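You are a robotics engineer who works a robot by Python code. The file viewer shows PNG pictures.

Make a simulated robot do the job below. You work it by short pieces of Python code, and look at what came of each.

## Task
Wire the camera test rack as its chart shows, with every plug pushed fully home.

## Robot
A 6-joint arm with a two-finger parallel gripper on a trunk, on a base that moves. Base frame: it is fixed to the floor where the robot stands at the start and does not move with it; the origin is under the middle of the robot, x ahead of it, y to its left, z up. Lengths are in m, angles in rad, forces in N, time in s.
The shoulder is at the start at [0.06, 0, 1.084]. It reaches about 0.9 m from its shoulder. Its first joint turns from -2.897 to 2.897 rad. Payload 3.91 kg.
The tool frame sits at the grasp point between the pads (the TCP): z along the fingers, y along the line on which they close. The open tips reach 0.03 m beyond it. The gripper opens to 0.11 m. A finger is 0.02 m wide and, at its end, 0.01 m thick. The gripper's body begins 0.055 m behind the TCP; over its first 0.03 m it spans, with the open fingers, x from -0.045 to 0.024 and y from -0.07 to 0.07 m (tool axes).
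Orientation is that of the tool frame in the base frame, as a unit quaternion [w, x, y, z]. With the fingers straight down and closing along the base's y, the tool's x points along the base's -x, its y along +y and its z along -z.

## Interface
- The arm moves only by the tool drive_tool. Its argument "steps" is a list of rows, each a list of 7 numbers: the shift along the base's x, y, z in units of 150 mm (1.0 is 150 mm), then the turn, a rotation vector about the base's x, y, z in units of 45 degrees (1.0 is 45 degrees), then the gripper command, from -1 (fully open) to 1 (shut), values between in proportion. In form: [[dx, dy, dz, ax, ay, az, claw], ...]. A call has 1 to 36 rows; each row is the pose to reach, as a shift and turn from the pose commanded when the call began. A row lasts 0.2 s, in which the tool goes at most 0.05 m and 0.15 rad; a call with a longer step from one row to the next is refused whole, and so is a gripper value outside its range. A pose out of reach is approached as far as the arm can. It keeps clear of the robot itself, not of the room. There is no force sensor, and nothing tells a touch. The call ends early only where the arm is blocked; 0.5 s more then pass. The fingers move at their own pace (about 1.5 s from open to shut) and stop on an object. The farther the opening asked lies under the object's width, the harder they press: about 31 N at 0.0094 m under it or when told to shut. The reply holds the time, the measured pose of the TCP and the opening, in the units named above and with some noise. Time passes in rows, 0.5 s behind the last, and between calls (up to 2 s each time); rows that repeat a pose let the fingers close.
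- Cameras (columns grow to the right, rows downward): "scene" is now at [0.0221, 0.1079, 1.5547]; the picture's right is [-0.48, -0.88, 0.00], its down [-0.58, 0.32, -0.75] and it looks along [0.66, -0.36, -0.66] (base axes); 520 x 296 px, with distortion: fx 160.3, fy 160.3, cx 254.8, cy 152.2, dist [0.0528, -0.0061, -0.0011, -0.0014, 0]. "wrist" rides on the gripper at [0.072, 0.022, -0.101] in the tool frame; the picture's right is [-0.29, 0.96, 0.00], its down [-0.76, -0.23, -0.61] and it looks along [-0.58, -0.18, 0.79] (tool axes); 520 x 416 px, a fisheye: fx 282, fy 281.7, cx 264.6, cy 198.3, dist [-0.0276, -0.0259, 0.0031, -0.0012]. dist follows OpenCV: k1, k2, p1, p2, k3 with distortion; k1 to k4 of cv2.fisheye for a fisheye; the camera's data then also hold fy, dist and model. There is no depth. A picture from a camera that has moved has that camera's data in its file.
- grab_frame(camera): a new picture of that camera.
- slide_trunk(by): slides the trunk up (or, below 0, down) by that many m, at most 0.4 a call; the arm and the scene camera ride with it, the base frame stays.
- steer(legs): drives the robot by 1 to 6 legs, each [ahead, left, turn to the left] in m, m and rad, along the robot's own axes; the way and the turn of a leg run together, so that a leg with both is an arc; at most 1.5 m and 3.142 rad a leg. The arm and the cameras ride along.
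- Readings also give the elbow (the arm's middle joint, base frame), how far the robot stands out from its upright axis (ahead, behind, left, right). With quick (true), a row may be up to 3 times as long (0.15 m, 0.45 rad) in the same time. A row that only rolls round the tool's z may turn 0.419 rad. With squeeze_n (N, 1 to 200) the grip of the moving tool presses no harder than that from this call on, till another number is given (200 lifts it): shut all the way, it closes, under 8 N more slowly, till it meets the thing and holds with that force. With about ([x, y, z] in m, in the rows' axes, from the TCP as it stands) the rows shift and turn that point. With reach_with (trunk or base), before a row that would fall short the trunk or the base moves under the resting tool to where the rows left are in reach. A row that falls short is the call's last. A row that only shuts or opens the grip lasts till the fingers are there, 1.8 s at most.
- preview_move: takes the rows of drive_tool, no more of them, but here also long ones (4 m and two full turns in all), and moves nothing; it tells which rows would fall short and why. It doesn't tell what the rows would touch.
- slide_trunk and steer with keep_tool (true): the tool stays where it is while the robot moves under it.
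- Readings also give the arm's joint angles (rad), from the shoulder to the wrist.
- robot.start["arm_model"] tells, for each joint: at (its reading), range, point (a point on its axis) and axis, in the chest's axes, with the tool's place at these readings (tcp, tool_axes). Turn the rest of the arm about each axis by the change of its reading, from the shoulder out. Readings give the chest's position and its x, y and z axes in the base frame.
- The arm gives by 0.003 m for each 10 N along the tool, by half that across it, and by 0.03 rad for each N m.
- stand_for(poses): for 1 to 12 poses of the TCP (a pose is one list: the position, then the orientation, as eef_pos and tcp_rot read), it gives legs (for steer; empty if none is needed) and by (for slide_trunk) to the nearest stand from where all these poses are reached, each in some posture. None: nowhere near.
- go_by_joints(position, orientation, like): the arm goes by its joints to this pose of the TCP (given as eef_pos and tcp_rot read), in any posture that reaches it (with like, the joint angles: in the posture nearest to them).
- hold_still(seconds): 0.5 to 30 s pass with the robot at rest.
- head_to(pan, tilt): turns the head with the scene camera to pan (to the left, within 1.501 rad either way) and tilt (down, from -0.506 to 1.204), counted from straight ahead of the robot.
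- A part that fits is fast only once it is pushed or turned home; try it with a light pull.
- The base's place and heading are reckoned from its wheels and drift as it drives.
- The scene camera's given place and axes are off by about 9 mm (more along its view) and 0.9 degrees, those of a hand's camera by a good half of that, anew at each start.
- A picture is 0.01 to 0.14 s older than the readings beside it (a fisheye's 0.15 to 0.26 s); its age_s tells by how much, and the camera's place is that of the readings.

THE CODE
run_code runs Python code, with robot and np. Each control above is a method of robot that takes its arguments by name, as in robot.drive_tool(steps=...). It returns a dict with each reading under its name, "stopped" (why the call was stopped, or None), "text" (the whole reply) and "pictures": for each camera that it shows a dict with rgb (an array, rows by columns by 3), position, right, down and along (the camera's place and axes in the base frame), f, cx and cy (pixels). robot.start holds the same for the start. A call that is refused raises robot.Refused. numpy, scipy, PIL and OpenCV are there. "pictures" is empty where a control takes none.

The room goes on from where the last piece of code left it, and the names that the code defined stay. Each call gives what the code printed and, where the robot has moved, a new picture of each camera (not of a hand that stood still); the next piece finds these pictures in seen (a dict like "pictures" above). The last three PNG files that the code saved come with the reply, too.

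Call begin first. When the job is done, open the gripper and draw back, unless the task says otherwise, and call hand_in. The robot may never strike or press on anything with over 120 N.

Request:
begin()

```text
The code runs in /workdir/runs/start0.
t: 0.0
eef_pos: [0.2062, -0.2591, 1.2106]
tcp_rot: [0.0, 0.0, 1.0, 0.0]
opening: 0.1099
joint angles: [1.056, -0.021, 0.0, 1.6, 0.0, 1.562, -1.056]
elbow: [0.0406, 0.0302, 1.4463]
trunk travel left (down, up): [-0.524, 0.066]
robot x, y, heading: [-0.0, -0.0007, -0.0]
stands out: [0.296, 0.296, 0.296, 0.329]
chest position: [0.0007, 0.0005, 1.0847]
chest axes: [[1.0, 0.0, 0.0001], [0.0, 1.0, -0.0001], [-0.0001, 0.0001, 1.0]]
head pan, tilt: [-0.501, 0.719]
at 0 s; pictures: scene, wrist
```

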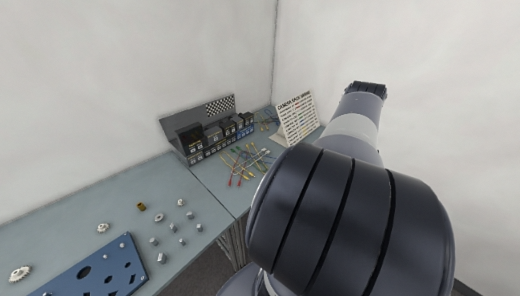

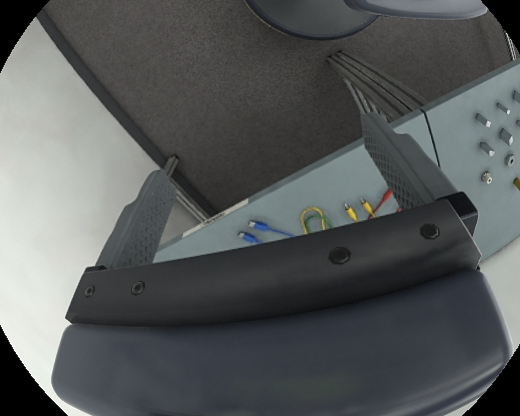

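```python
import cv2, json
from PIL import Image
for k,v in robot.start.items():
    if k!='pictures': print(k, v)
for c,p in robot.start['pictures'].items():
    print(c,{k:v for k,v in p.items() if k!='rgb'})
im=robot.start['pictures']['scene']['rgb']
Image.fromarray(cv2.resize(im[60:230,140:350],None,fx=6,fy=6,interpolation=cv2.INTER_CUBIC)).save('a.png')
print([m for m in dir(robot) if not m.startswith('_')])
```

```text
stopped None
text t: 0.0
eef_pos: [0.2062, -0.2591, 1.2106]
tcp_rot: [0.0, 0.0, 1.0, 0.0]
opening: 0.1099
joint angles: [1.056, -0.021, 0.0, 1.6, 0.0, 1.562, -1.056]
elbow: [0.0406, 0.0302, 1.4463]
trunk travel left (down, up): [-0.524, 0.066]
robot x, y, heading: [-0.0, -0.0007, -0.0]
stands out: [0.296, 0.296, 0.296, 0.329]
chest position: [0.0007, 0.0005, 1.0847]
chest axes: [[1.0, 0.0, 0.0001], [0.0, 1.0, -0.0001], [-0.0001, 0.0001, 1.0]]
head pan, tilt: [-0.501, 0.719]
t 0.0
eef_pos [0.2062, -0.2591, 1.2106]
tcp_rot [0.0, 0.0, 1.0, 0.0]
opening 0.1099
joint angles [1.056, -0.021, 0.0, 1.6, 0.0, 1.562, -1.056]
elbow [0.0406, 0.0302, 1.4463]
trunk travel left (down, up) [-0.524, 0.066]
robot x, y, heading [-0.0, -0.0007, -0.0]
stands out [0.296, 0.296, 0.296, 0.329]
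chest position [0.0007, 0.0005, 1.0847]
chest axes [[1.0, 0.0, 0.0001], [0.0, 1.0, -0.0001], [-0.0001, 0.0001, 1.0]]
head pan, tilt [-0.501, 0.719]
arm_model {'at': [1.0568, -0.02094, 0.0, 1.60117, 0.0, 1.56137, -1.0568], 'range': [[-2.86234, 2.86234], [-1.46608, 2.05949], [0.0, 0.0], [0.03491, 2.6529], [-2.86234, 2.86234], [-2.00713, 2.00713], [-3.00197, 3.00197]], 'point': [[0.0601, -0.0001, -0.1655], [0.0601, -0.0001, 0.0002], [0.059, 0.0019, 0.1093], [0.0416, 0.0326, 0.3635], [0.0944, -0.0607, 0.3324], [0.2067, -0.2597, 0.3302], [0.2067, -0.2597, 0.2602]], 'axis': [[-0.0001, 0.0001, -1.0], [0.8708, 0.4917, 0.0], [0.0, 0.0, 0.0], [0.8708, 0.4917, 0.0], [0.4917, -0.8707, -0.0096], [0.8708, 0.4917, -0.0001], [-0.0001, 0.0, -1.0]], 'slides': [False, False, False, False, False, False, False], 'tcp': [0.2067, -0.2597, 0.1252], 'tool_axes': [[-1.0, 0.0, 0.0001], [0.0, 1.0, 0.0], [-0.0001, 0.0, -1.0]]}
scene {'position': array([0.0221, 0.1079, 1.5547]), 'right': array([-0.4806, -0.8769,  0.    ]), 'down': array([-0.5779,  0.3167, -0.7522]), 'along': array([ 0.6596, -0.3615, -0.659 ]), 'f': 160.3, 'cx': 254.8, 'cy': 152.2, 'fy': 160.3, 'dist': array([ 0.0528, -0.0061, -0.0011, -0.0014,  0.    ]), 'model': 'radial', 'age_s': 0.031}
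wrist {'position': array([ 0.1355, -0.2371,  1.3098]), 'right': array([ 2.895e-01,  9.572e-01, -4.000e-04]), 'down': array([ 0.7609, -0.2298,  0.6068]), 'along': array([ 0.5808, -0.176 , -0.7949]), 'f': 282.0, 'cx': 264.6, 'cy': 198.3, 'fy': 281.7, 'dist': array([-0.0276, -0.0259,  0.0031, -0.0012]), 'model': 'fisheye', 'age_s': 0.248}
['Refused', 'start']
at 0 s; pictures: a.png
```

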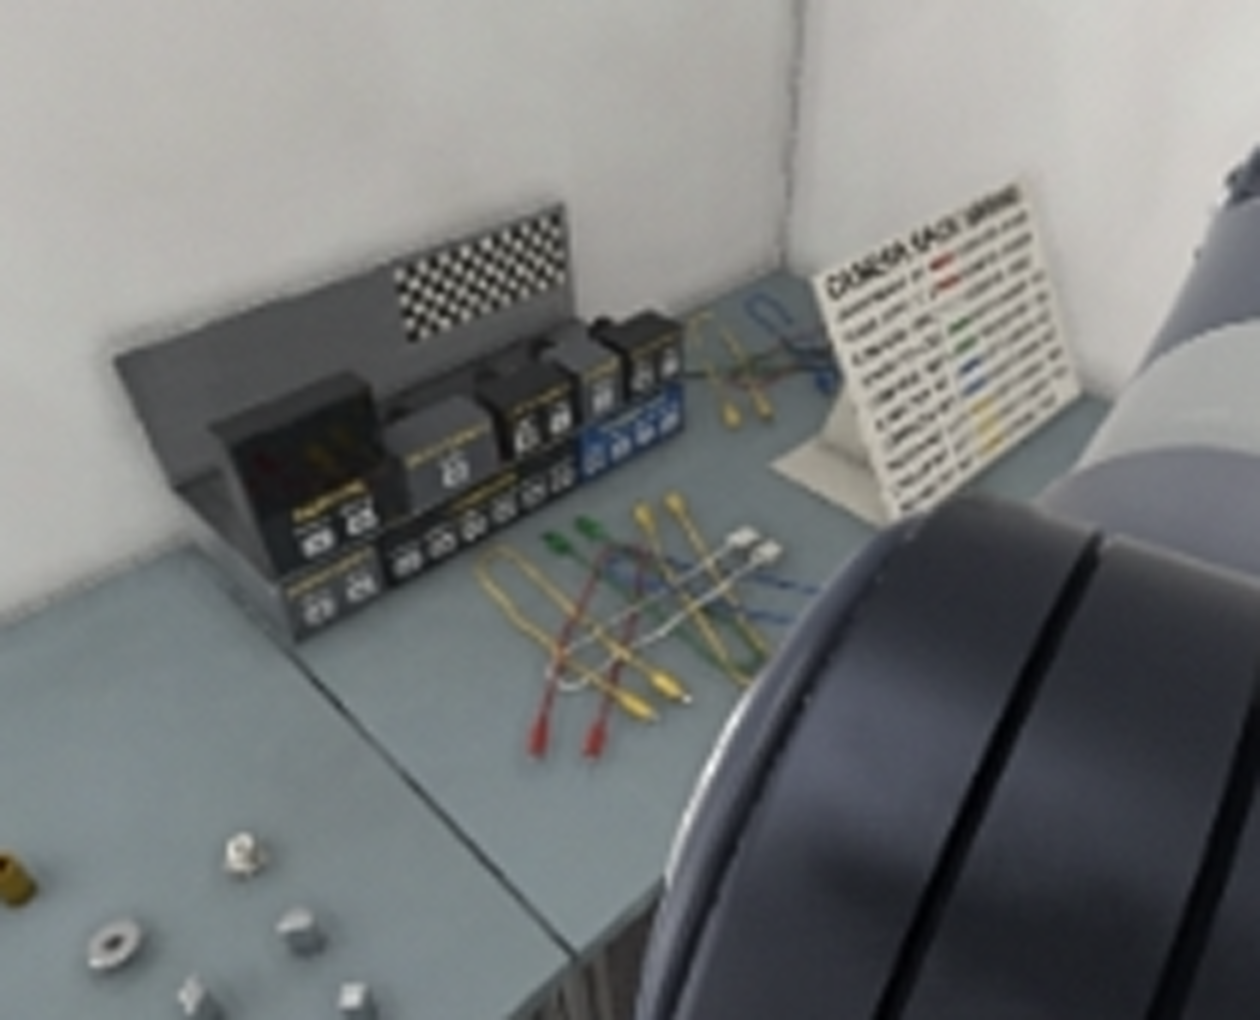

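```python
import os
from scipy.spatial.transform import Rotation as Rot
from scipy.optimize import least_squares
np.set_printoptions(precision=4,suppress=True,linewidth=160)
def Kof(p): return np.array([[p['f'],0,p['cx']],[0,p['fy'],p['cy']],[0,0,1.]])
def Rof(p):
    M=np.array([p['right'],p['down'],p['along']],float).T
    u,s,vt=np.linalg.svd(M); return u@vt
def rays(p,uv):
    uv=np.array(uv,float).reshape(-1,1,2)
    if p['model']=='fisheye':
        xy=(uv.reshape(-1,2)-[p['cx'],p['cy']])/[p['f'],p['fy']]
        td=np.linalg.norm(xy,axis=1); th=td.copy(); k=p['dist']
        for i in range(15):
            t2=th*th
            th=th-(th*(1+k[0]*t2+k[1]*t2**2+k[2]*t2**3+k[3]*t2**4)-td)/(1+3*k[0]*t2+5*k[1]*t2**2+7*k[2]*t2**3+9*k[3]*t2**4)
        d=np.c_[xy/np.maximum(td,1e-9)[:,None]*np.sin(th)[:,None],np.cos(th)]
    else:
        n=cv2.undistortPoints(uv,Kof(p),np.array(p['dist'],float)).reshape(-1,2)
        d=np.c_[n,np.ones(len(n))]; d/=np.linalg.norm(d,axis=1)[:,None]
    return d@Rof(p).T
def projc(p,c):
    if p['model']=='fisheye':
        r=np.hypot(c[:,0],c[:,1]); th=np.arctan2(r,c[:,2]); k=p['dist']; t2=th*th
        td=th*(1+k[0]*t2+k[1]*t2**2+k[2]*t2**3+k[3]*t2**4)
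        td=np.where(th>1.35,th*5,td)
        s=td/np.maximum(r,1e-12)
        return np.c_[p['f']*c[:,0]*s+p['cx'],p['fy']*c[:,1]*s+p['cy']]
    else:
        z=np.maximum(c[:,2],1e-6); x=c[:,0]/z;y=c[:,1]/z;k=p['dist'];r2=x*x+y*y
        g=1+k[0]*r2+k[1]*r2*r2+k[4]*r2**3
        g=np.where(r2>5,10,g)
        return np.c_[p['f']*(x*g+2*k[2]*x*y+k[3]*(r2+2*x*x))+p['cx'],p['fy']*(y*g+k[2]*(r2+2*y*y)+2*k[3]*x*y)+p['cy']]
def proj(p,P):
    P=np.array(P,float).reshape(-1,3)
    return projc(p,(P-p['position'])@Rof(p))
def onplane(p,uv,n,d0):
    d=rays(p,uv); n=np.array(n,float); t=(d0-p['position']@n)/(d@n)
    return p['position']+d*t[:,None]
def onz(p,uv,z): return onplane(p,uv,[0,0,1],z)
def tri(obs):
    A=np.zeros((3,3));b=np.zeros(3)
    for p,uv in obs:
        d=rays(p,uv)[0];M=np.eye(3)-np.outer(d,d);A+=M;b+=M@p['position']
    X=np.linalg.solve(A,b)
    return X,[ (proj(p,X)[0]-uv).round(1) for p,uv in obs]
def save(im,name): Image.fromarray(np.ascontiguousarray(im)).save(name)
def crop(p,x0,y0,x1,y1,s,name=None,grid=0):
    im=p['rgb'] if isinstance(p,dict) else p
    o=cv2.resize(im[y0:y1,x0:x1],None,fx=s,fy=s,interpolation=cv2.INTER_CUBIC)
    if grid:
        for x in range((x0+grid-1)//grid*grid,x1,grid):
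            X=int((x-x0+.5)*s); cv2.line(o,(X,0),(X,8),(255,0,255),1); cv2.putText(o,str(x),(X+2,18),0,.4,(255,0,255),1)
        for y in range((y0+grid-1)//grid*grid,y1,grid):
            Y=int((y-y0+.5)*s); cv2.line(o,(0,Y),(8,Y),(255,0,255),1); cv2.putText(o,str(y),(10,Y+4),0,.4,(255,0,255),1)
    if name: save(o,name)
    return o
S0=robot.start['pictures']['scene'];W0=robot.start['pictures']['wrist']
print(tri([(S0,(180.4,201.8)),(W0,(487,177))]))
print(tri([(S0,(235.5,219.5)),(W0,(424,107))]))
for uv in [(235.5,219.5),(189,168),(253,122),(271,105),(322,126),(287,148),(229.5,183),(170,280)]:
    print(uv,onz(S0,uv,0.75),onz(S0,uv,0.85))
crop(W0,140,60,520,280,3,'a.png',20)
```

```text
(array([0.5636, 0.2135, 0.8632]), [array([0.2, 0.9]), array([0.2, 1.8])])
(array([0.3601, 0.0169, 0.8472]), [array([0.7, 1.7]), array([1.1, 3.9])])
(235.5, 219.5) [[0.4164 0.0042 0.75  ]] [[0.3674 0.0171 0.85  ]]
(189, 168) [[0.8991 0.1361 0.75  ]] [[0.7901 0.1326 0.85  ]]
(253, 122) [[ 1.2247 -0.5314  0.75  ]] [[ 1.0752 -0.452   0.85  ]]
(271, 105) [[ 1.4534 -0.887   0.75  ]] [[ 1.2755 -0.7634  0.85  ]]
(322, 126) [[ 0.8507 -1.0559  0.75  ]] [[ 0.7477 -0.9113  0.85  ]]
(287, 148) [[ 0.7499 -0.5789  0.75  ]] [[ 0.6595 -0.4936  0.85  ]]
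(229.5, 183) [[ 0.6478 -0.0554  0.75  ]] [[ 0.5701 -0.0351  0.85  ]]
(170, 280) [[0.3215 0.3205 0.75  ]] [[0.2843 0.2941 0.85  ]]
at 0 s; pictures: a.png
```

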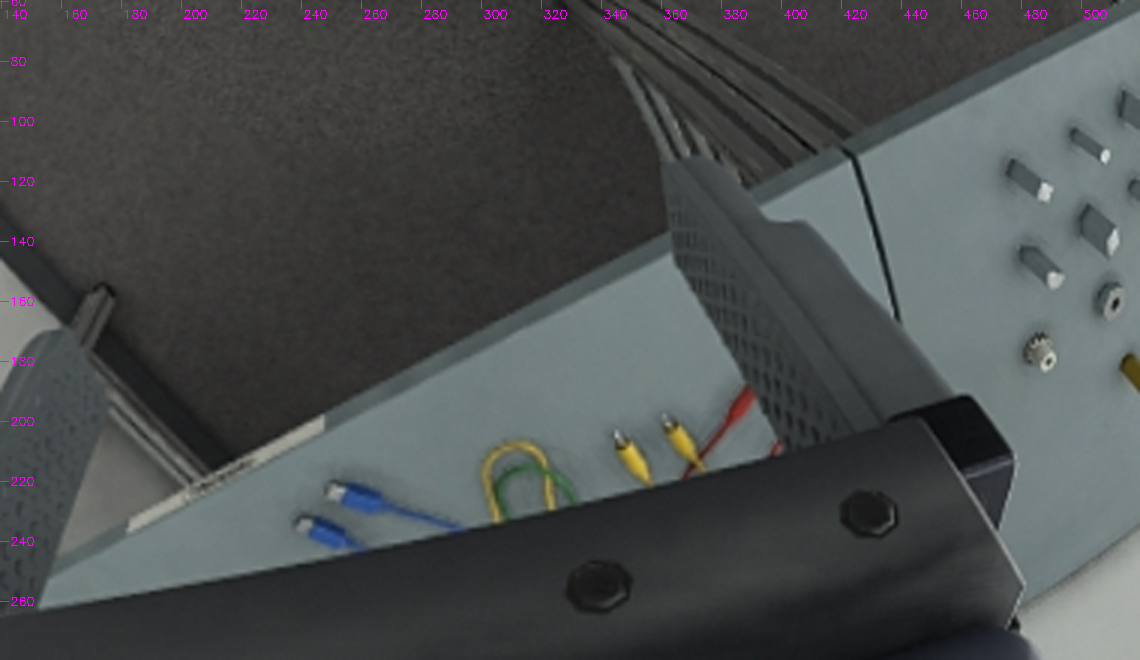

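```python
def q2R(q): return Rot.from_quat([q[1],q[2],q[3],q[0]]).as_matrix()
def R2q(R):
    q=Rot.from_matrix(R).as_quat(); return [float(q[3]),float(q[0]),float(q[1]),float(q[2])]
def Rz(a): return Rot.from_euler('z',a,degrees=True).as_matrix()
def Ry(a): return Rot.from_euler('y',a,degrees=True).as_matrix()
def Rx(a): return Rot.from_euler('x',a,degrees=True).as_matrix()
RD=np.diag([-1.,1,-1])
def ori(yaw,tilt=0,flip=False):
    # yaw: heading (deg) ; tilt: fingers lean toward heading ; camera on near side unless flip
    R=Rz(yaw)@Ry(-tilt)@RD
    return R@Rz(180) if flip else R
class St: pass
st=St(); st.p=np.array(robot.start['eef_pos']); st.R=q2R(robot.start['tcp_rot']); st.g=-1.; st.r=robot.start
def upd(r):
    st.r=r; st.mp=np.array(r['eef_pos']); st.mR=q2R(r['tcp_rot']); return r
upd(robot.start)
def sync(): st.p=st.mp.copy(); st.R=st.mR.copy()
def mkrows(way,v=0.04,w=0.12,g=None):
    rows=[];p0=st.p;R0=st.R; g=st.g if g is None else g
    for p,R in way:
        p=np.array(p,float); rv=Rot.from_matrix(R@R0.T).as_rotvec()
        n=max(1,int(np.ceil(max(np.linalg.norm(p-p0)/v,np.linalg.norm(rv)/w)-1e-6)))
        for i in range(1,n+1):
            rows.append((p0+(p-p0)*i/n,Rot.from_rotvec(rv*i/n).as_matrix()@R0,g))
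        p0=p;R0=R
    return rows
def enc(rows): return [[*map(float,(p-st.p)/.15),*map(float,Rot.from_matrix(R@st.R.T).as_rotvec()/(np.pi/4)),float(g)] for p,R,g in rows]
def run(rows,**kw):
    while rows:
        # keep total turn in one call under ~170 deg
        n=0
        for p,R,g in rows[:36]:
            if Rot.from_matrix(R@st.R.T).magnitude()>2.9: break
            n+=1
        ch,rows=rows[:n],rows[n:]
        r=upd(robot.drive_tool(steps=enc(ch),**kw))
        st.p,st.R,st.g=ch[-1][0].copy(),ch[-1][1].copy(),ch[-1][2]
        if r['stopped']:
            print('STOPPED',r['stopped'],r['text']); sync(); return r
    return r
def mv(p=None,R=None,v=0.04,w=0.12,g=None,**kw):
    return run(mkrows([(st.p if p is None else p,st.R if R is None else R)],v,w,g),**kw)
def pv(way):
    r=robot.preview_move(steps=enc([(np.array(p,float),R,st.g) for p,R in way])); return r['text']
def info():
    print('p',st.mp,'err mm',((st.mp-st.p)*1000).round(1),'rot err deg',np.degrees(Rot.from_matrix(st.mR@st.R.T).as_rotvec()).round(2),'open',st.r['opening'],'j',st.r['joint angles'],'t',st.r['t'])
PICS=[]
def snap(c='wrist'):
    r=robot.grab_frame(camera=c); p=r['pictures'][c]
    if 'eef_pos' in r: upd(r)
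    p['tp']=st.mp.copy();p['tR']=st.mR.copy();p['cp']=st.p.copy();p['cR']=st.R.copy();p['id']=len(PICS);p['rd']={k:v for k,v in st.r.items() if k not in('pictures','text')}
    PICS.append(p); return p
print(pv([([0.45,-0.2,1.15],ori(10,15))]))
r=mv([0.45,-0.2,1.15],ori(10,15)); info(); print(r['text'], r['pictures'].keys())
a=snap(); print(robot.grab_frame(camera='scene')['text'])
crop(a,0,0,520,300,3,'a.png',20)
```

```text
every row is in reach
p [ 0.4518 -0.1987  1.1468] err mm [ 1.8  1.3 -3.2] rot err deg [-0.3   0.1   0.14] open 0.1099 j [0.55, 0.288, 0.0, 1.484, 0.183, 1.178, -0.78] t 2.0
t: 2.0
eef_pos: [0.4518, -0.1987, 1.1468]
tcp_rot: [0.129, -0.088, 0.988, 0.009]
opening: 0.1099
joint angles: [0.55, 0.288, 0.0, 1.484, 0.183, 1.178, -0.78]
elbow: [0.1243, -0.0372, 1.4413]
joints allow a turn about the tool's z of: [3.665, -2.094]
trunk travel left (down, up): [-0.524, 0.066]
robot x, y, heading: [-0.0, -0.0007, -0.0]
stands out: [0.482, 0.296, 0.296, 0.296]
chest position: [0.0012, 0.0004, 1.0847]
chest axes: [[1.0, 0.0, -0.0003], [0.0, 1.0, 0.0], [0.0003, 0.0, 1.0]]
head pan, tilt: [-0.501, 0.719] dict_keys([])
taken
at 2 s; pictures: scene, wrist, a.png
```

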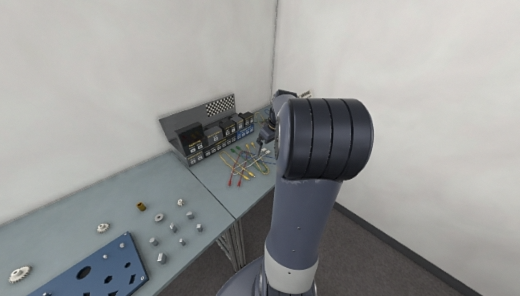

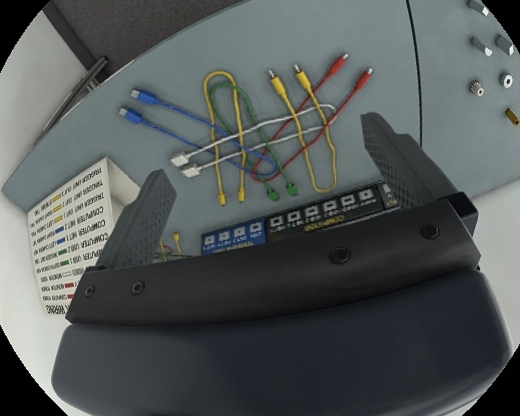

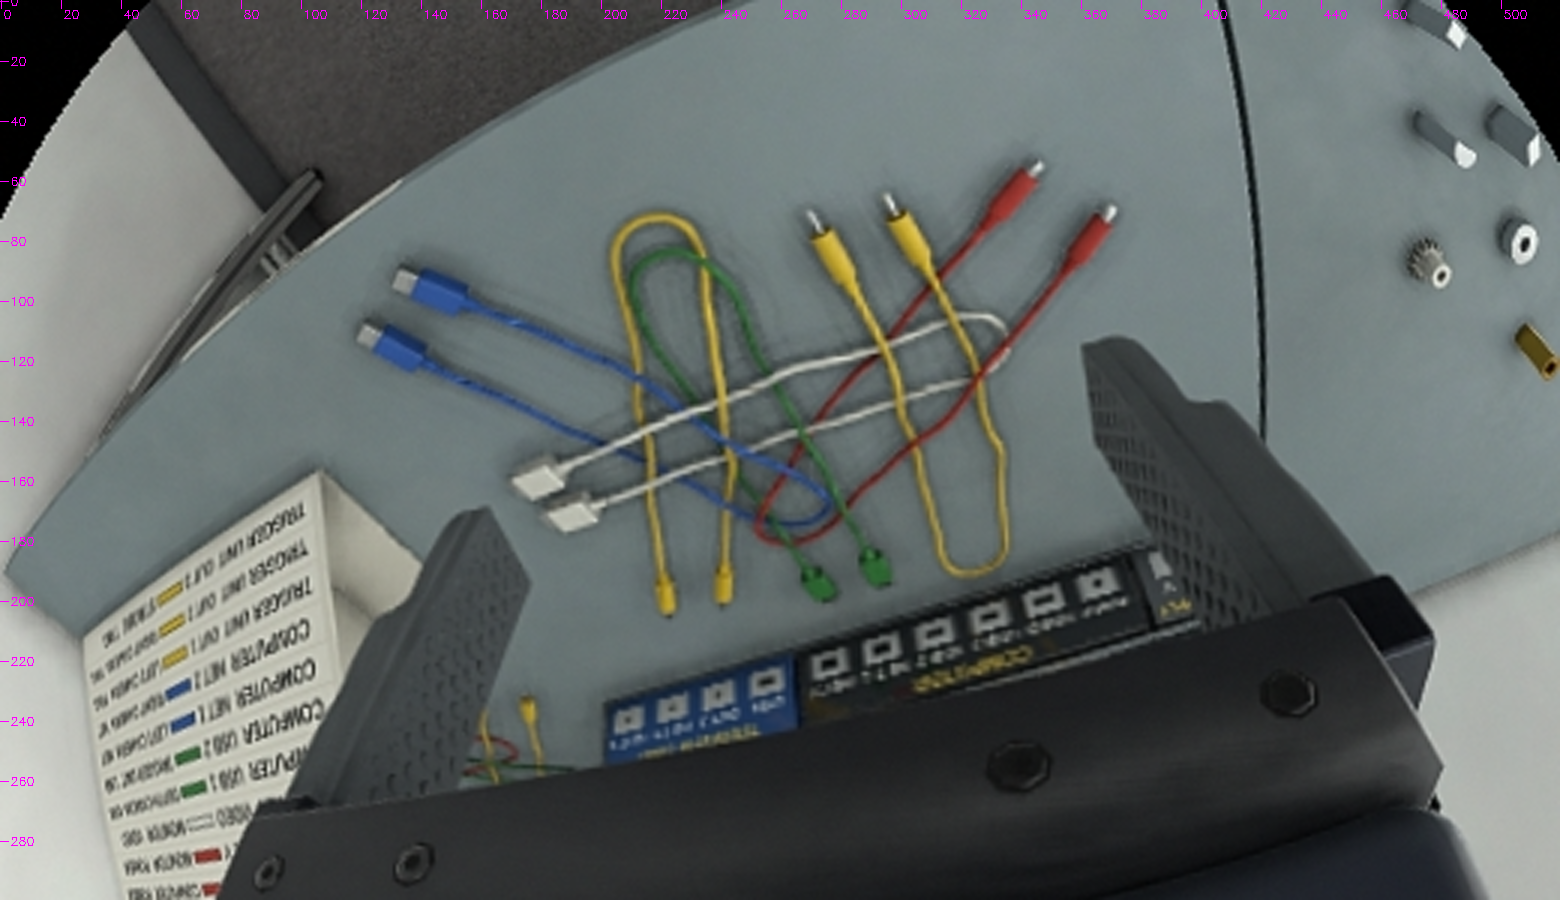

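```python
import time
def sample(p,P,shape):
    uv=proj(p,P).astype(np.float32).reshape(shape+(2,))
    return cv2.remap(p['rgb'],uv[...,0],uv[...,1],cv2.INTER_CUBIC)
def look(p,target,fov=40,W=1200,H=900,name=None,up=(0,0,1)):
    z=np.array(target,float)-p['position'];z/=np.linalg.norm(z);x=np.cross(z,up);x/=np.linalg.norm(x);y=np.cross(z,x)
    f=W/2/np.tan(np.radians(fov/2));u,v=np.meshgrid(np.arange(W)-W/2,np.arange(H)-H/2)
    P=p['position']+z+u.reshape(-1,1)/f*x+v.reshape(-1,1)/f*y
    o=sample(p,P,(H,W))
    if name: save(o,name)
    return o
print(onz(a,[(106,157),(28,212),(201,235),(382,182),(2,190)],0.85))
mv([0.47,-0.42,1.12],ori(-30,30)); info()
b=snap()
look(b,[0.66,-0.66,0.95],70,name='a.png')
```

```text
[[ 0.6466 -0.5072  0.85  ]
 [ 0.7635 -0.908   0.85  ]
 [ 0.9567 -0.3979  0.85  ]
 [ 0.8292  0.0502  0.85  ]
 [ 0.6519 -0.9445  0.85  ]]
p [ 0.4717 -0.4209  1.1184] err mm [ 1.7 -0.9 -1.6] rot err deg [-0.08  0.02 -0.14] open 0.1099 j [0.852, 0.571, 0.0, 1.246, 0.215, 0.836, -0.429] t 4.3
at 4 s; pictures: scene, wrist, a.png
```

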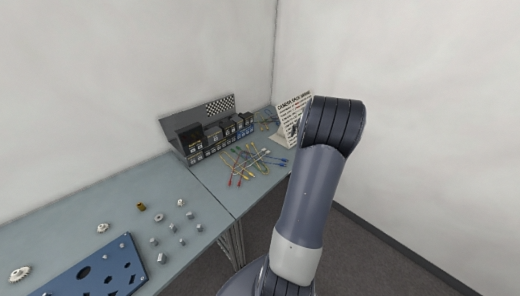

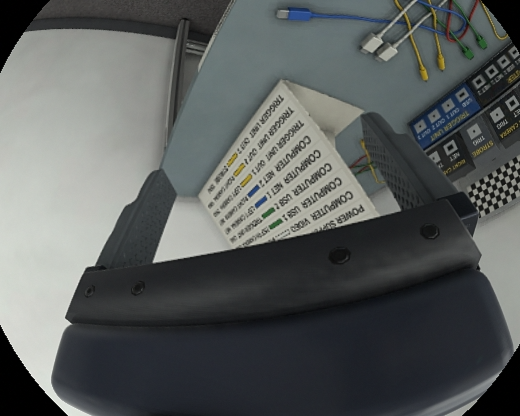

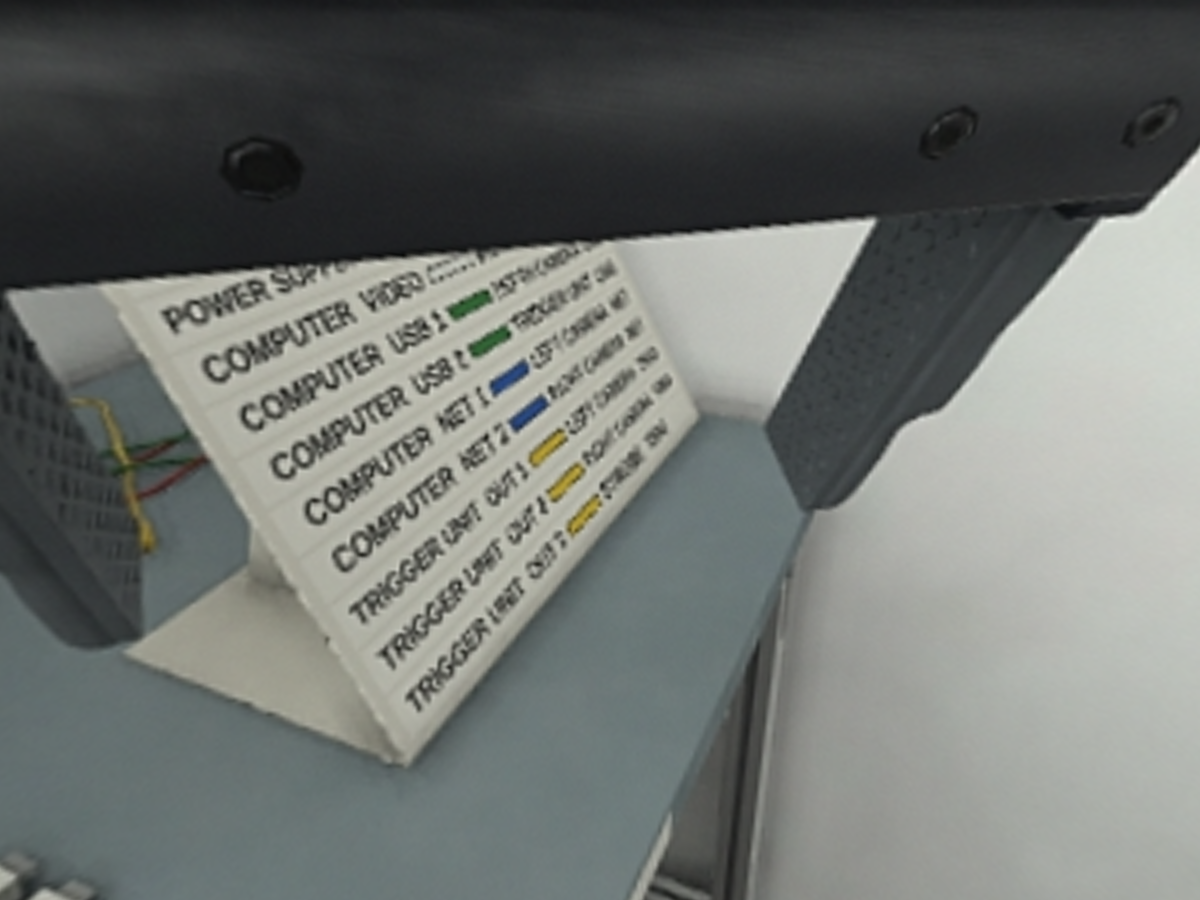

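```python
T=([0.50,-0.68,1.13],ori(-5,50))
print(pv([T]))
mv(*T); info()
c=snap()
look(c,[0.76,-0.68,0.97],75,name='a.png')
```

```text
would fall short: row 1 (row 1: joint 3 at its end (1 is at the shoulder); short by 0.049 m and 0.105 rad; no clear posture reaches the last pose from here; it does with the base 0.0 m ahead and -0.2 to the left; with reach_with the robot looks for a place from which the rows are in reach)
p [ 0.4959 -0.6324  1.1286] err mm [-4.1 47.6 -1.4] rot err deg [ 0.98  3.72 -4.63] open 0.1099 j [1.127, 1.274, 0.0, 0.056, 0.658, 1.335, -0.951] t 6.1
at 6 s; pictures: scene, wrist, a.png
```

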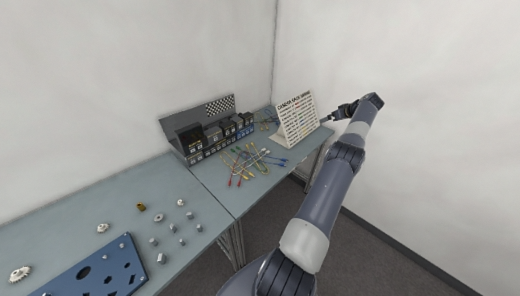

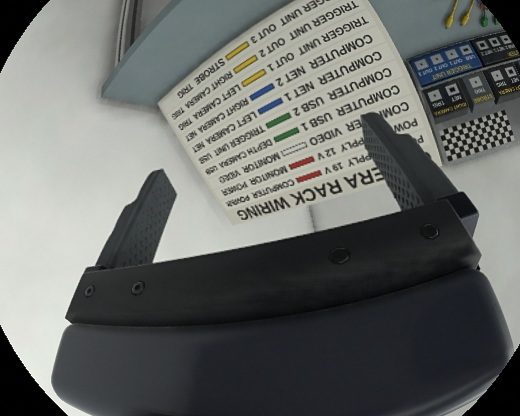

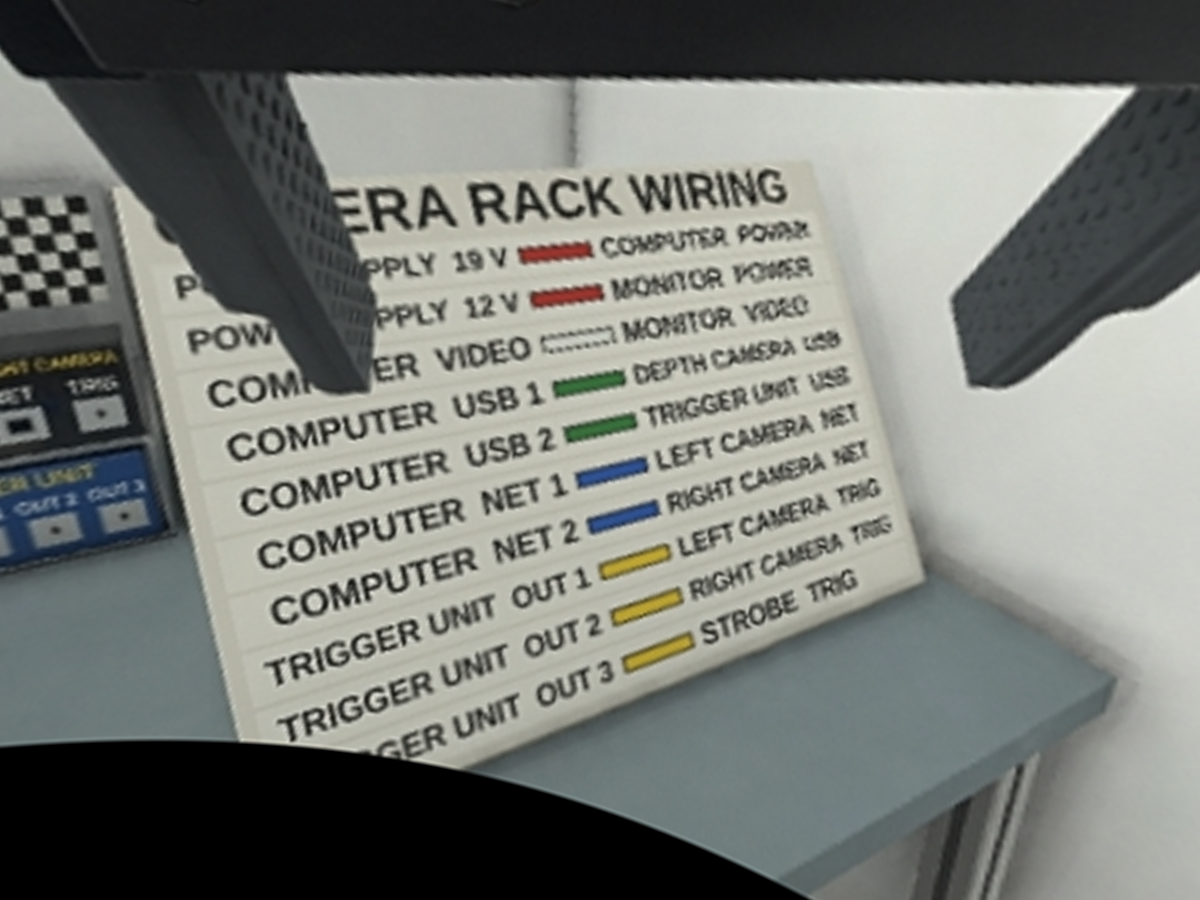

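```python
print(st.r['text'])
sync()
def run(rows,**kw):
    while rows:
        n=0
        for p,R,g in rows[:36]:
            if Rot.from_matrix(R@st.R.T).magnitude()>2.9: break
            n+=1
        ch,rows=rows[:n],rows[n:]
        r=upd(robot.drive_tool(steps=enc(ch),**kw))
        st.p,st.R,st.g=ch[-1][0].copy(),ch[-1][1].copy(),ch[-1][2]
        if r['stopped'] or 'short' in r['text']:
            print('STOPPED',r['stopped'],r['text']); sync(); raise RuntimeError('stopped')
    return r
mv([0.47,-0.42,1.13],ori(0,30))
T=([0.66,-0.22,1.03],ori(10,45))
print(pv([T]))
mv(*T); info()
d=snap()
look(d,[0.89,-0.17,0.92],100,1500,700,name='a.png')
```

```text
t: 6.1
eef_pos: [0.4959, -0.6324, 1.1286]
tcp_rot: [0.391, 0.079, 0.916, -0.029]
opening: 0.1099
joint angles: [1.127, 1.274, 0.0, 0.056, 0.658, 1.335, -0.951]
elbow: [0.2045, -0.3057, 1.2228]
out of reach, approached as far as the arm can: row 6 (row 6: joint 3 at its end (1 is at the shoulder); short by 0.012 m and 0.017 rad)
joints allow a turn about the tool's z of: [3.84, -1.92]
trunk travel left (down, up): [-0.524, 0.066]
robot x, y, heading: [-0.0, -0.0007, -0.0]
stands out: [0.534, 0.296, 0.296, 0.703]
chest position: [0.0012, -0.0016, 1.084]
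chest axes: [[1.0, 0.0, -0.0006], [0.0, 1.0, 0.0011], [0.0006, -0.0011, 1.0]]
head pan, tilt: [-0.501, 0.719]
every row is in reach
p [ 0.658  -0.2198  1.028 ] err mm [-2.   0.2 -2. ] rot err deg [ 0.13  0.06 -0.14] open 0.1099 j [0.492, 0.787, 0.0, 1.286, 0.895, 0.595, -1.307] t 10.7
at 11 s; pictures: scene, wrist, a.png
```

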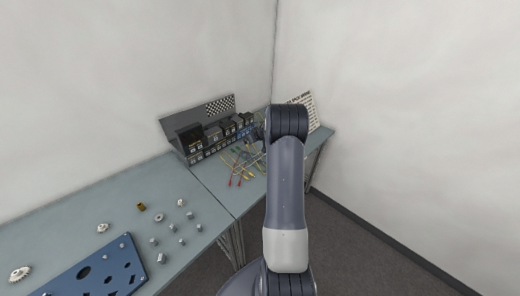

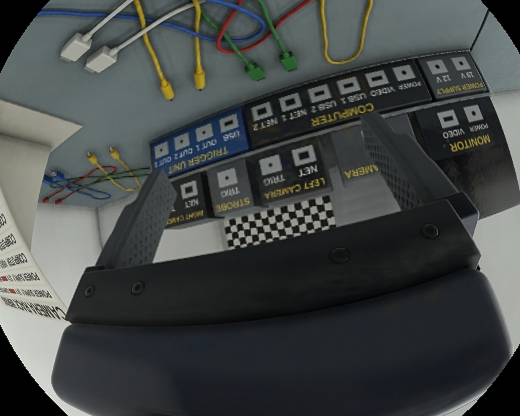

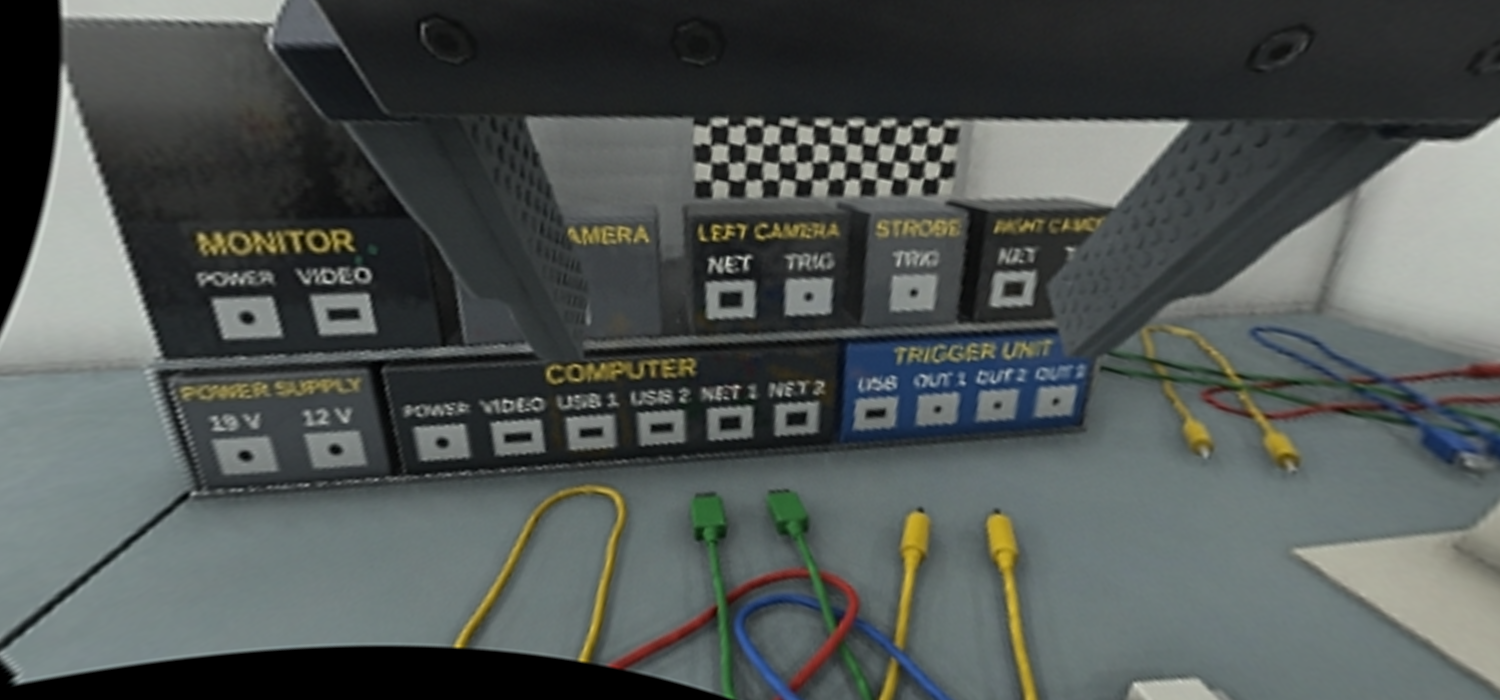

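```python
AM=robot.start['arm_model']; JI=[0,1,3,4,5,6]
A_at=np.array(AM['at']);A_pt=np.array(AM['point']);A_ax=np.array(AM['axis']);A_rg=np.array(AM['range'])
A_tcp=np.array(AM['tcp']);A_R=np.array(AM['tool_axes']).T
def rodr(a,t):
    a=a/np.linalg.norm(a);K=np.array([[0,-a[2],a[1]],[a[2],0,-a[0]],[-a[1],a[0],0]]);return np.eye(3)+np.sin(t)*K+(1-np.cos(t))*K@K
def fkc(q):
    R=np.eye(3);t=np.zeros(3);pts=[];axs=[]
    for i in JI:
        pts.append(R@A_pt[i]+t);axs.append(R@A_ax[i])
        Ri=rodr(A_ax[i],q[i]-A_at[i]); t=R@(A_pt[i]-Ri@A_pt[i])+t; R=R@Ri
    return R@A_tcp+t,R@A_R,np.array(pts),np.array(axs)
def chest(r=None):
    r=r or st.r
    return np.array(r['chest position']),np.array(r['chest axes']).T
def fk(q,ch=None):
    c,C=ch or chest(); p,R,pts,axs=fkc(q); return c+C@p,C@R,c+pts@C.T
def ik(p,R,q0=None,ch=None,lim=False):
    c,C=ch or chest(); p=C.T@(np.array(p)-c);R=C.T@R
    q=np.array(st.r['joint angles'] if q0 is None else q0,float)
    for it in range(60):
        pp,RR,pts,axs=fkc(q); e=np.r_[p-pp,0.3*Rot.from_matrix(R@RR.T).as_rotvec()]
        if np.linalg.norm(e)<1e-4: break
        J=np.r_[np.cross(axs,pp-pts).T,0.3*axs.T]
        dq=J.T@np.linalg.solve(J@J.T+1e-4*np.eye(6),e); dq*=min(1,0.4/np.abs(dq).max())
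        q[JI]+=dq
        if lim: q=np.clip(q,A_rg[:,0],A_rg[:,1])
    return q,np.linalg.norm(e)
print(fk(st.r['joint angles'])[0],st.mp)
for i in range(4):
    r=upd(robot.hold_still(seconds=0.5)); info()
mv([0.5,-0.2,1.2],ori(10,0))
T=([0.5,-0.2,1.2],ori(-130,25))
print(ik(*T),pv([T]))
```

```text
[ 0.6591 -0.2192  1.0295] [ 0.658  -0.2198  1.028 ]
p [ 0.6579 -0.22    1.0281] err mm [-2.1  0.  -1.9] rot err deg [ 0.13  0.06 -0.14] open 0.1099 j [0.494, 0.787, 0.0, 1.286, 0.895, 0.595, -1.307] t 11.2
p [ 0.6579 -0.2199  1.0281] err mm [-2.1  0.1 -1.9] rot err deg [ 0.13  0.06 -0.14] open 0.1099 j [0.494, 0.787, 0.0, 1.286, 0.895, 0.595, -1.307] t 11.7
p [ 0.6579 -0.2199  1.0281] err mm [-2.1  0.1 -1.9] rot err deg [ 0.13  0.06 -0.14] open 0.1099 j [0.494, 0.787, 0.0, 1.286, 0.895, 0.595, -1.307] t 12.2
p [ 0.6579 -0.2199  1.0281] err mm [-2.1  0.1 -1.9] rot err deg [ 0.13  0.06 -0.14] open 0.1099 j [0.494, 0.787, 0.0, 1.286, 0.895, 0.595, -1.307] t 12.8
(array([ 0.265 ,  0.5835,  0.    ,  0.9529, -0.4028,  1.7802,  1.9542]), np.float64(3.847392512427755e-06)) every row is in reach
at 15 s; pictures: scene, wrist
```

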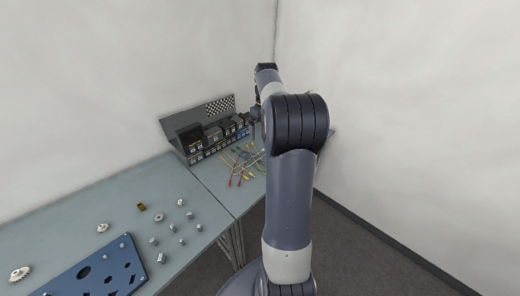

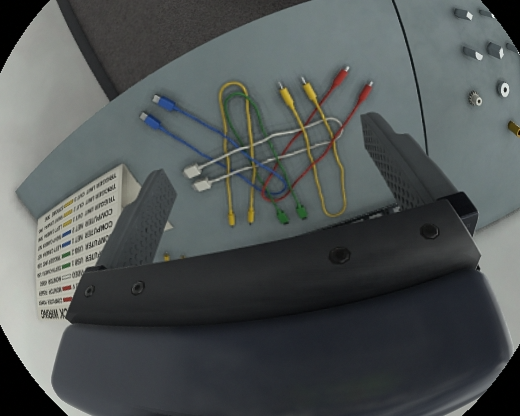

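```python
mv(*T); info()
e=snap()
look(e,[0.0,0,0.65],90,900,1000,name='a.png')
```

```text
p [ 0.4987 -0.1979  1.1983] err mm [-1.3  2.1 -1.7] rot err deg [-0.38  0.05 -0.13] open 0.1099 j [0.258, 0.579, 0.0, 0.967, -0.408, 1.773, 1.967] t 19.9
at 20 s; pictures: scene, wrist, a.png
```

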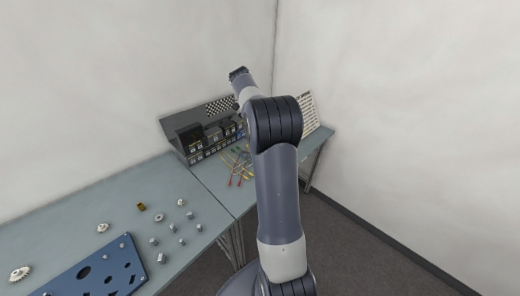

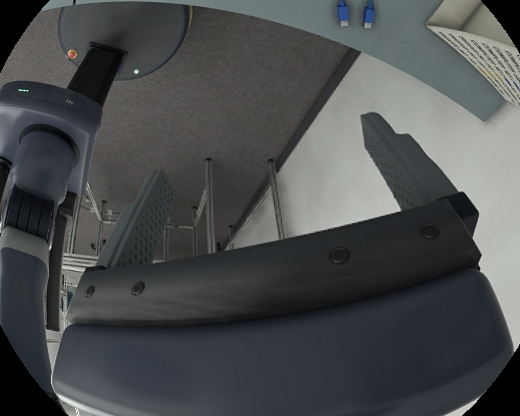

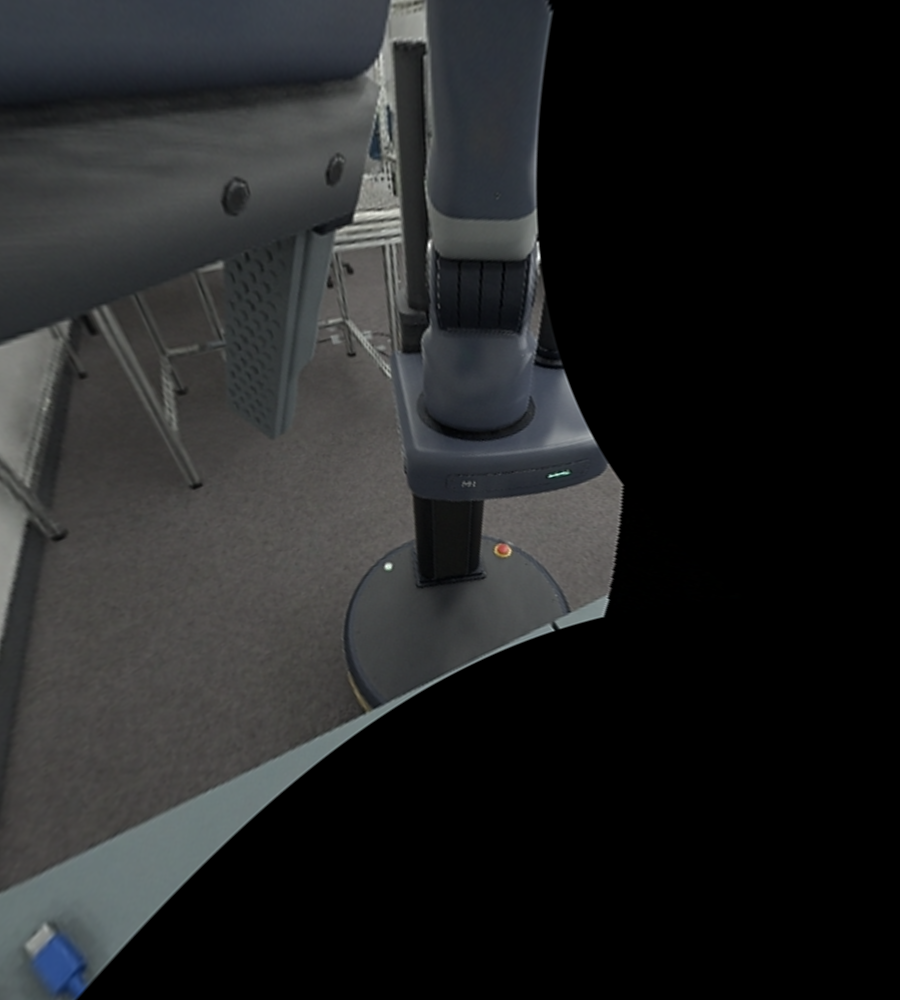

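```python
print(onz(e,[(5,97),(50,100),(96,118),(100,125)],0.919))
print(onplane(e,[(10,83),(50,85),(97,100)],[1,0,0],0.18))
print(onz(e,[(60,20),(120,80),(185,30)],0.3), onz(e,[(60,20),(120,80),(185,30)],0.2))
mv([0.35,-0.3,1.2],ori(0,0))
T=([0.2,-0.45,0.98],ori(10,30))
print(ik(*T),pv([T]))
mv(*T); info()
f_=snap()
look(f_,[0.55,-0.45,0.4],110,1000,800,name='a.png')
```

```text
[[ 0.2199  0.1196  0.919 ]
 [ 0.2319  0.0086  0.919 ]
 [ 0.2124 -0.0872  0.919 ]
 [ 0.1971 -0.0975  0.919 ]]
[[ 0.18    0.1579  0.8409]
 [ 0.18    0.0479  0.8279]
 [ 0.18   -0.072   0.8423]]
[[ 0.031   0.2662  0.3   ]
 [-0.2013 -0.0821  0.3   ]
 [ 0.1156 -0.2479  0.3   ]] [[-0.0267  0.3073  0.2   ]
 [-0.2833 -0.0774  0.2   ]
 [ 0.0667 -0.2605  0.2   ]]
(array([ 1.4888,  0.7131,  0.    ,  1.4851,  0.6003,  1.0803, -1.9895]), np.float64(6.529558796776336e-06)) every row is in reach
p [ 0.2005 -0.4478  0.9796] err mm [ 0.5  2.2 -0.4] rot err deg [ 0.24 -0.26  0.28] open 0.1099 j [1.491, 0.712, 0.0, 1.492, 0.606, 1.082, -1.997] t 27.1
at 27 s; pictures: scene, wrist, a.png
```

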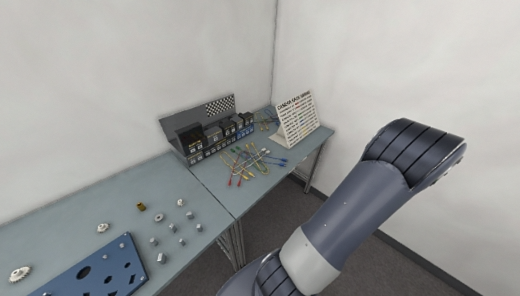

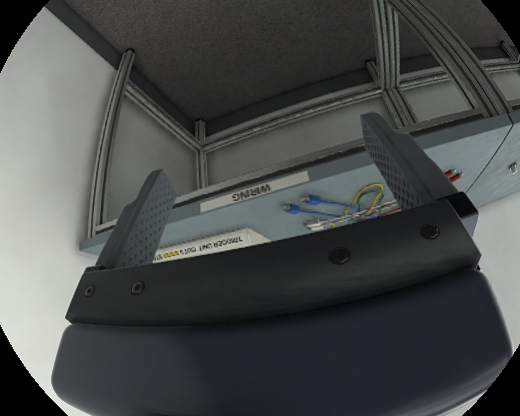

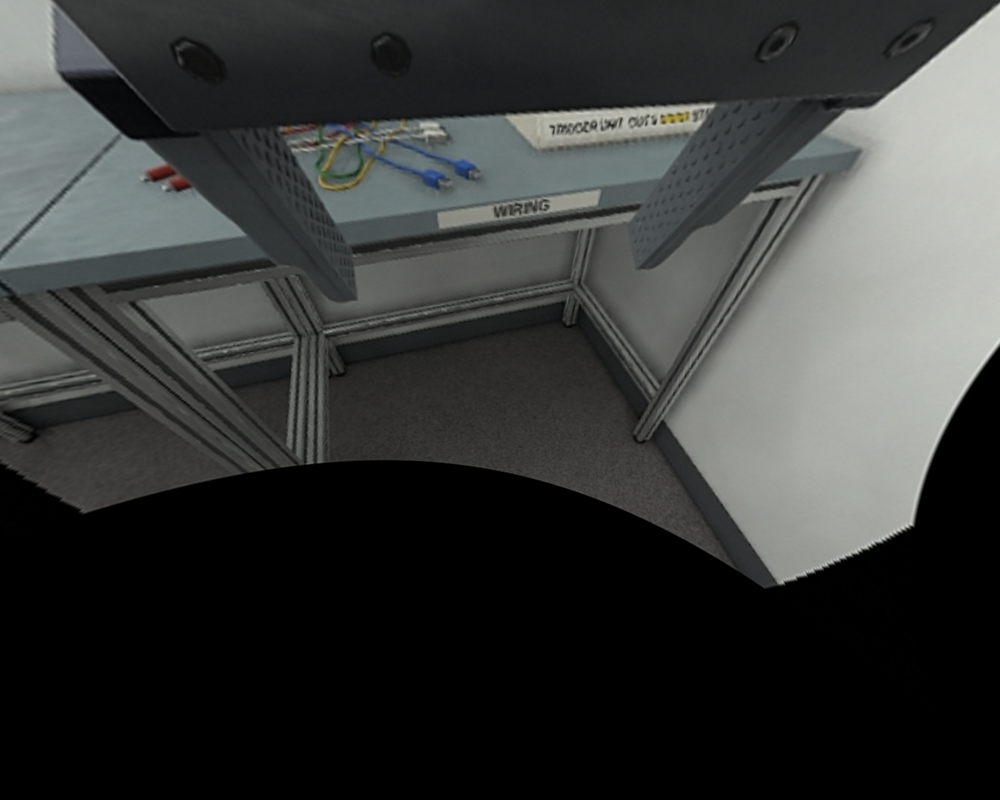

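```python
mv([0.25,-0.3,1.22],ori(0,0))
mv([0.36,-0.05,1.25],ori(0,0))
r=upd(robot.steer(legs=[[0,0,np.radians(15.9)],[0.0,-0.42,0],[0.07,0,0]])); print(r['text']); sync()
r=upd(robot.head_to(pan=-0.15,tilt=0.8))
g_=snap()
```

```text
t: 36.0
eef_pos: [0.5366, -0.3326, 1.2482]
tcp_rot: [0.001, -0.136, 0.991, 0.001]
opening: 0.1099
joint angles: [0.166, -0.017, 0.0, 1.484, 0.003, 1.674, -0.166]
elbow: [0.2021, -0.3687, 1.4468]
trunk travel left (down, up): [-0.524, 0.066]
robot x, y, heading: [0.1803, -0.3843, 0.272]
stands out: [0.402, 0.296, 0.296, 0.296]
chest position: [0.1793, -0.381, 1.0849]
chest axes: [[0.9633, 0.2683, -0.0002], [-0.2683, 0.9633, -0.0004], [0.0001, 0.0004, 1.0]]
head pan, tilt: [-0.501, 0.719]
at 37 s; pictures: scene, wrist
```

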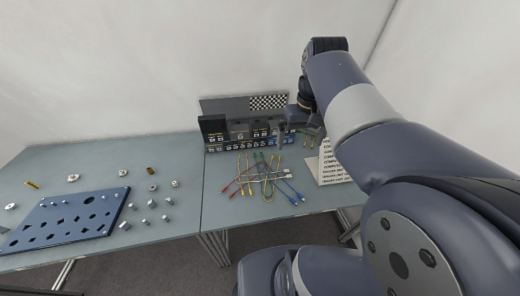

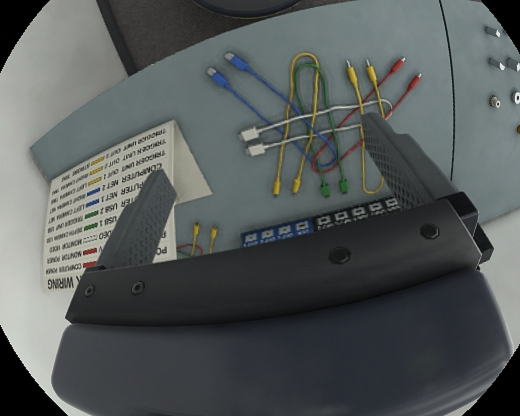

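```python
TF=St(); TF.R=Rz(15.9); TF.t=np.array([0.829,0.05,0.85])   # bench frame in base frame
def b2t(p): return TF.R.T@(np.array(p,float)-TF.t)
def t2b(p): return TF.R@np.array(p,float)+TF.t
def upd(r):
    st.r=r; st.mp=b2t(r['eef_pos']); st.mR=TF.R.T@q2R(r['tcp_rot']); return r
def chest(r=None):
    r=r or st.r
    return b2t(r['chest position']),TF.R.T@np.array(r['chest axes']).T
def enc(rows): return [[*map(float,TF.R@(p-st.p)/.15),*map(float,TF.R@Rot.from_matrix(R@st.R.T).as_rotvec()/(np.pi/4)),float(g)] for p,R,g in rows]
CAL=St(); CAL.d=np.zeros(6); CAL.k=np.zeros(5)
def recal(p,d=None):
    d=CAL.d if d is None else d
    R=p['R0']@Rot.from_rotvec(d[3:6]).as_matrix() if p['model']=='fisheye' else p['R0']
    p['position']=p['pos0']+(p['R0']@d[:3] if p['model']=='fisheye' else 0); p['right'],p['down'],p['along']=R.T
    return p
def snap(c='wrist',wait=0.5):
    if wait: upd(robot.hold_still(seconds=wait))
    r=robot.grab_frame(camera=c); p=dict(r['pictures'][c])
    p['pos0']=b2t(p['position']);p['R0']=TF.R.T@Rof(p); recal(p)
    p['tp']=st.mp.copy();p['tR']=st.mR.copy();p['id']=len(PICS);p['rd']={k:v for k,v in st.r.items() if k not in('pictures','text')}
    PICS.append(p); return p
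upd(st.r); sync(); info(); print(chest())
T=([-0.36,-0.10,0.50],ori(-90,0))
print(ik(*T),pv([T]))
mv(*T); info()
upd(robot.head_to(pan=0.3,tilt=0.3))
s=snap('scene'); crop(s,130,50,390,280,4,'a.png',20)
```

```text
p [-0.3862 -0.2879  0.3983] err mm [0. 0. 0.] rot err deg [0. 0. 0.] open 0.1099 j [0.166, -0.019, 0.0, 1.484, 0.003, 1.674, -0.166] t 37.3
(array([-0.743 , -0.2365,  0.235 ]), array([[ 0.9999,  0.0059,  0.0001],
       [-0.0059,  0.9999,  0.0004],
       [-0.0001, -0.0004,  1.    ]]))
(array([-0.4068,  0.1654,  0.    ,  0.9967,  0.0002,  1.9793,  1.9718]), np.float64(2.3374290413060907e-06)) every row is in reach
p [-0.3594 -0.0975  0.5009] err mm [0.6 2.5 0.9] rot err deg [0.02 0.16 0.2 ] open 0.1099 j [-0.405, 0.168, 0.0, 0.99, 0.0, 1.986, 1.965] t 41.2
at 43 s; pictures: scene, wrist, a.png
```

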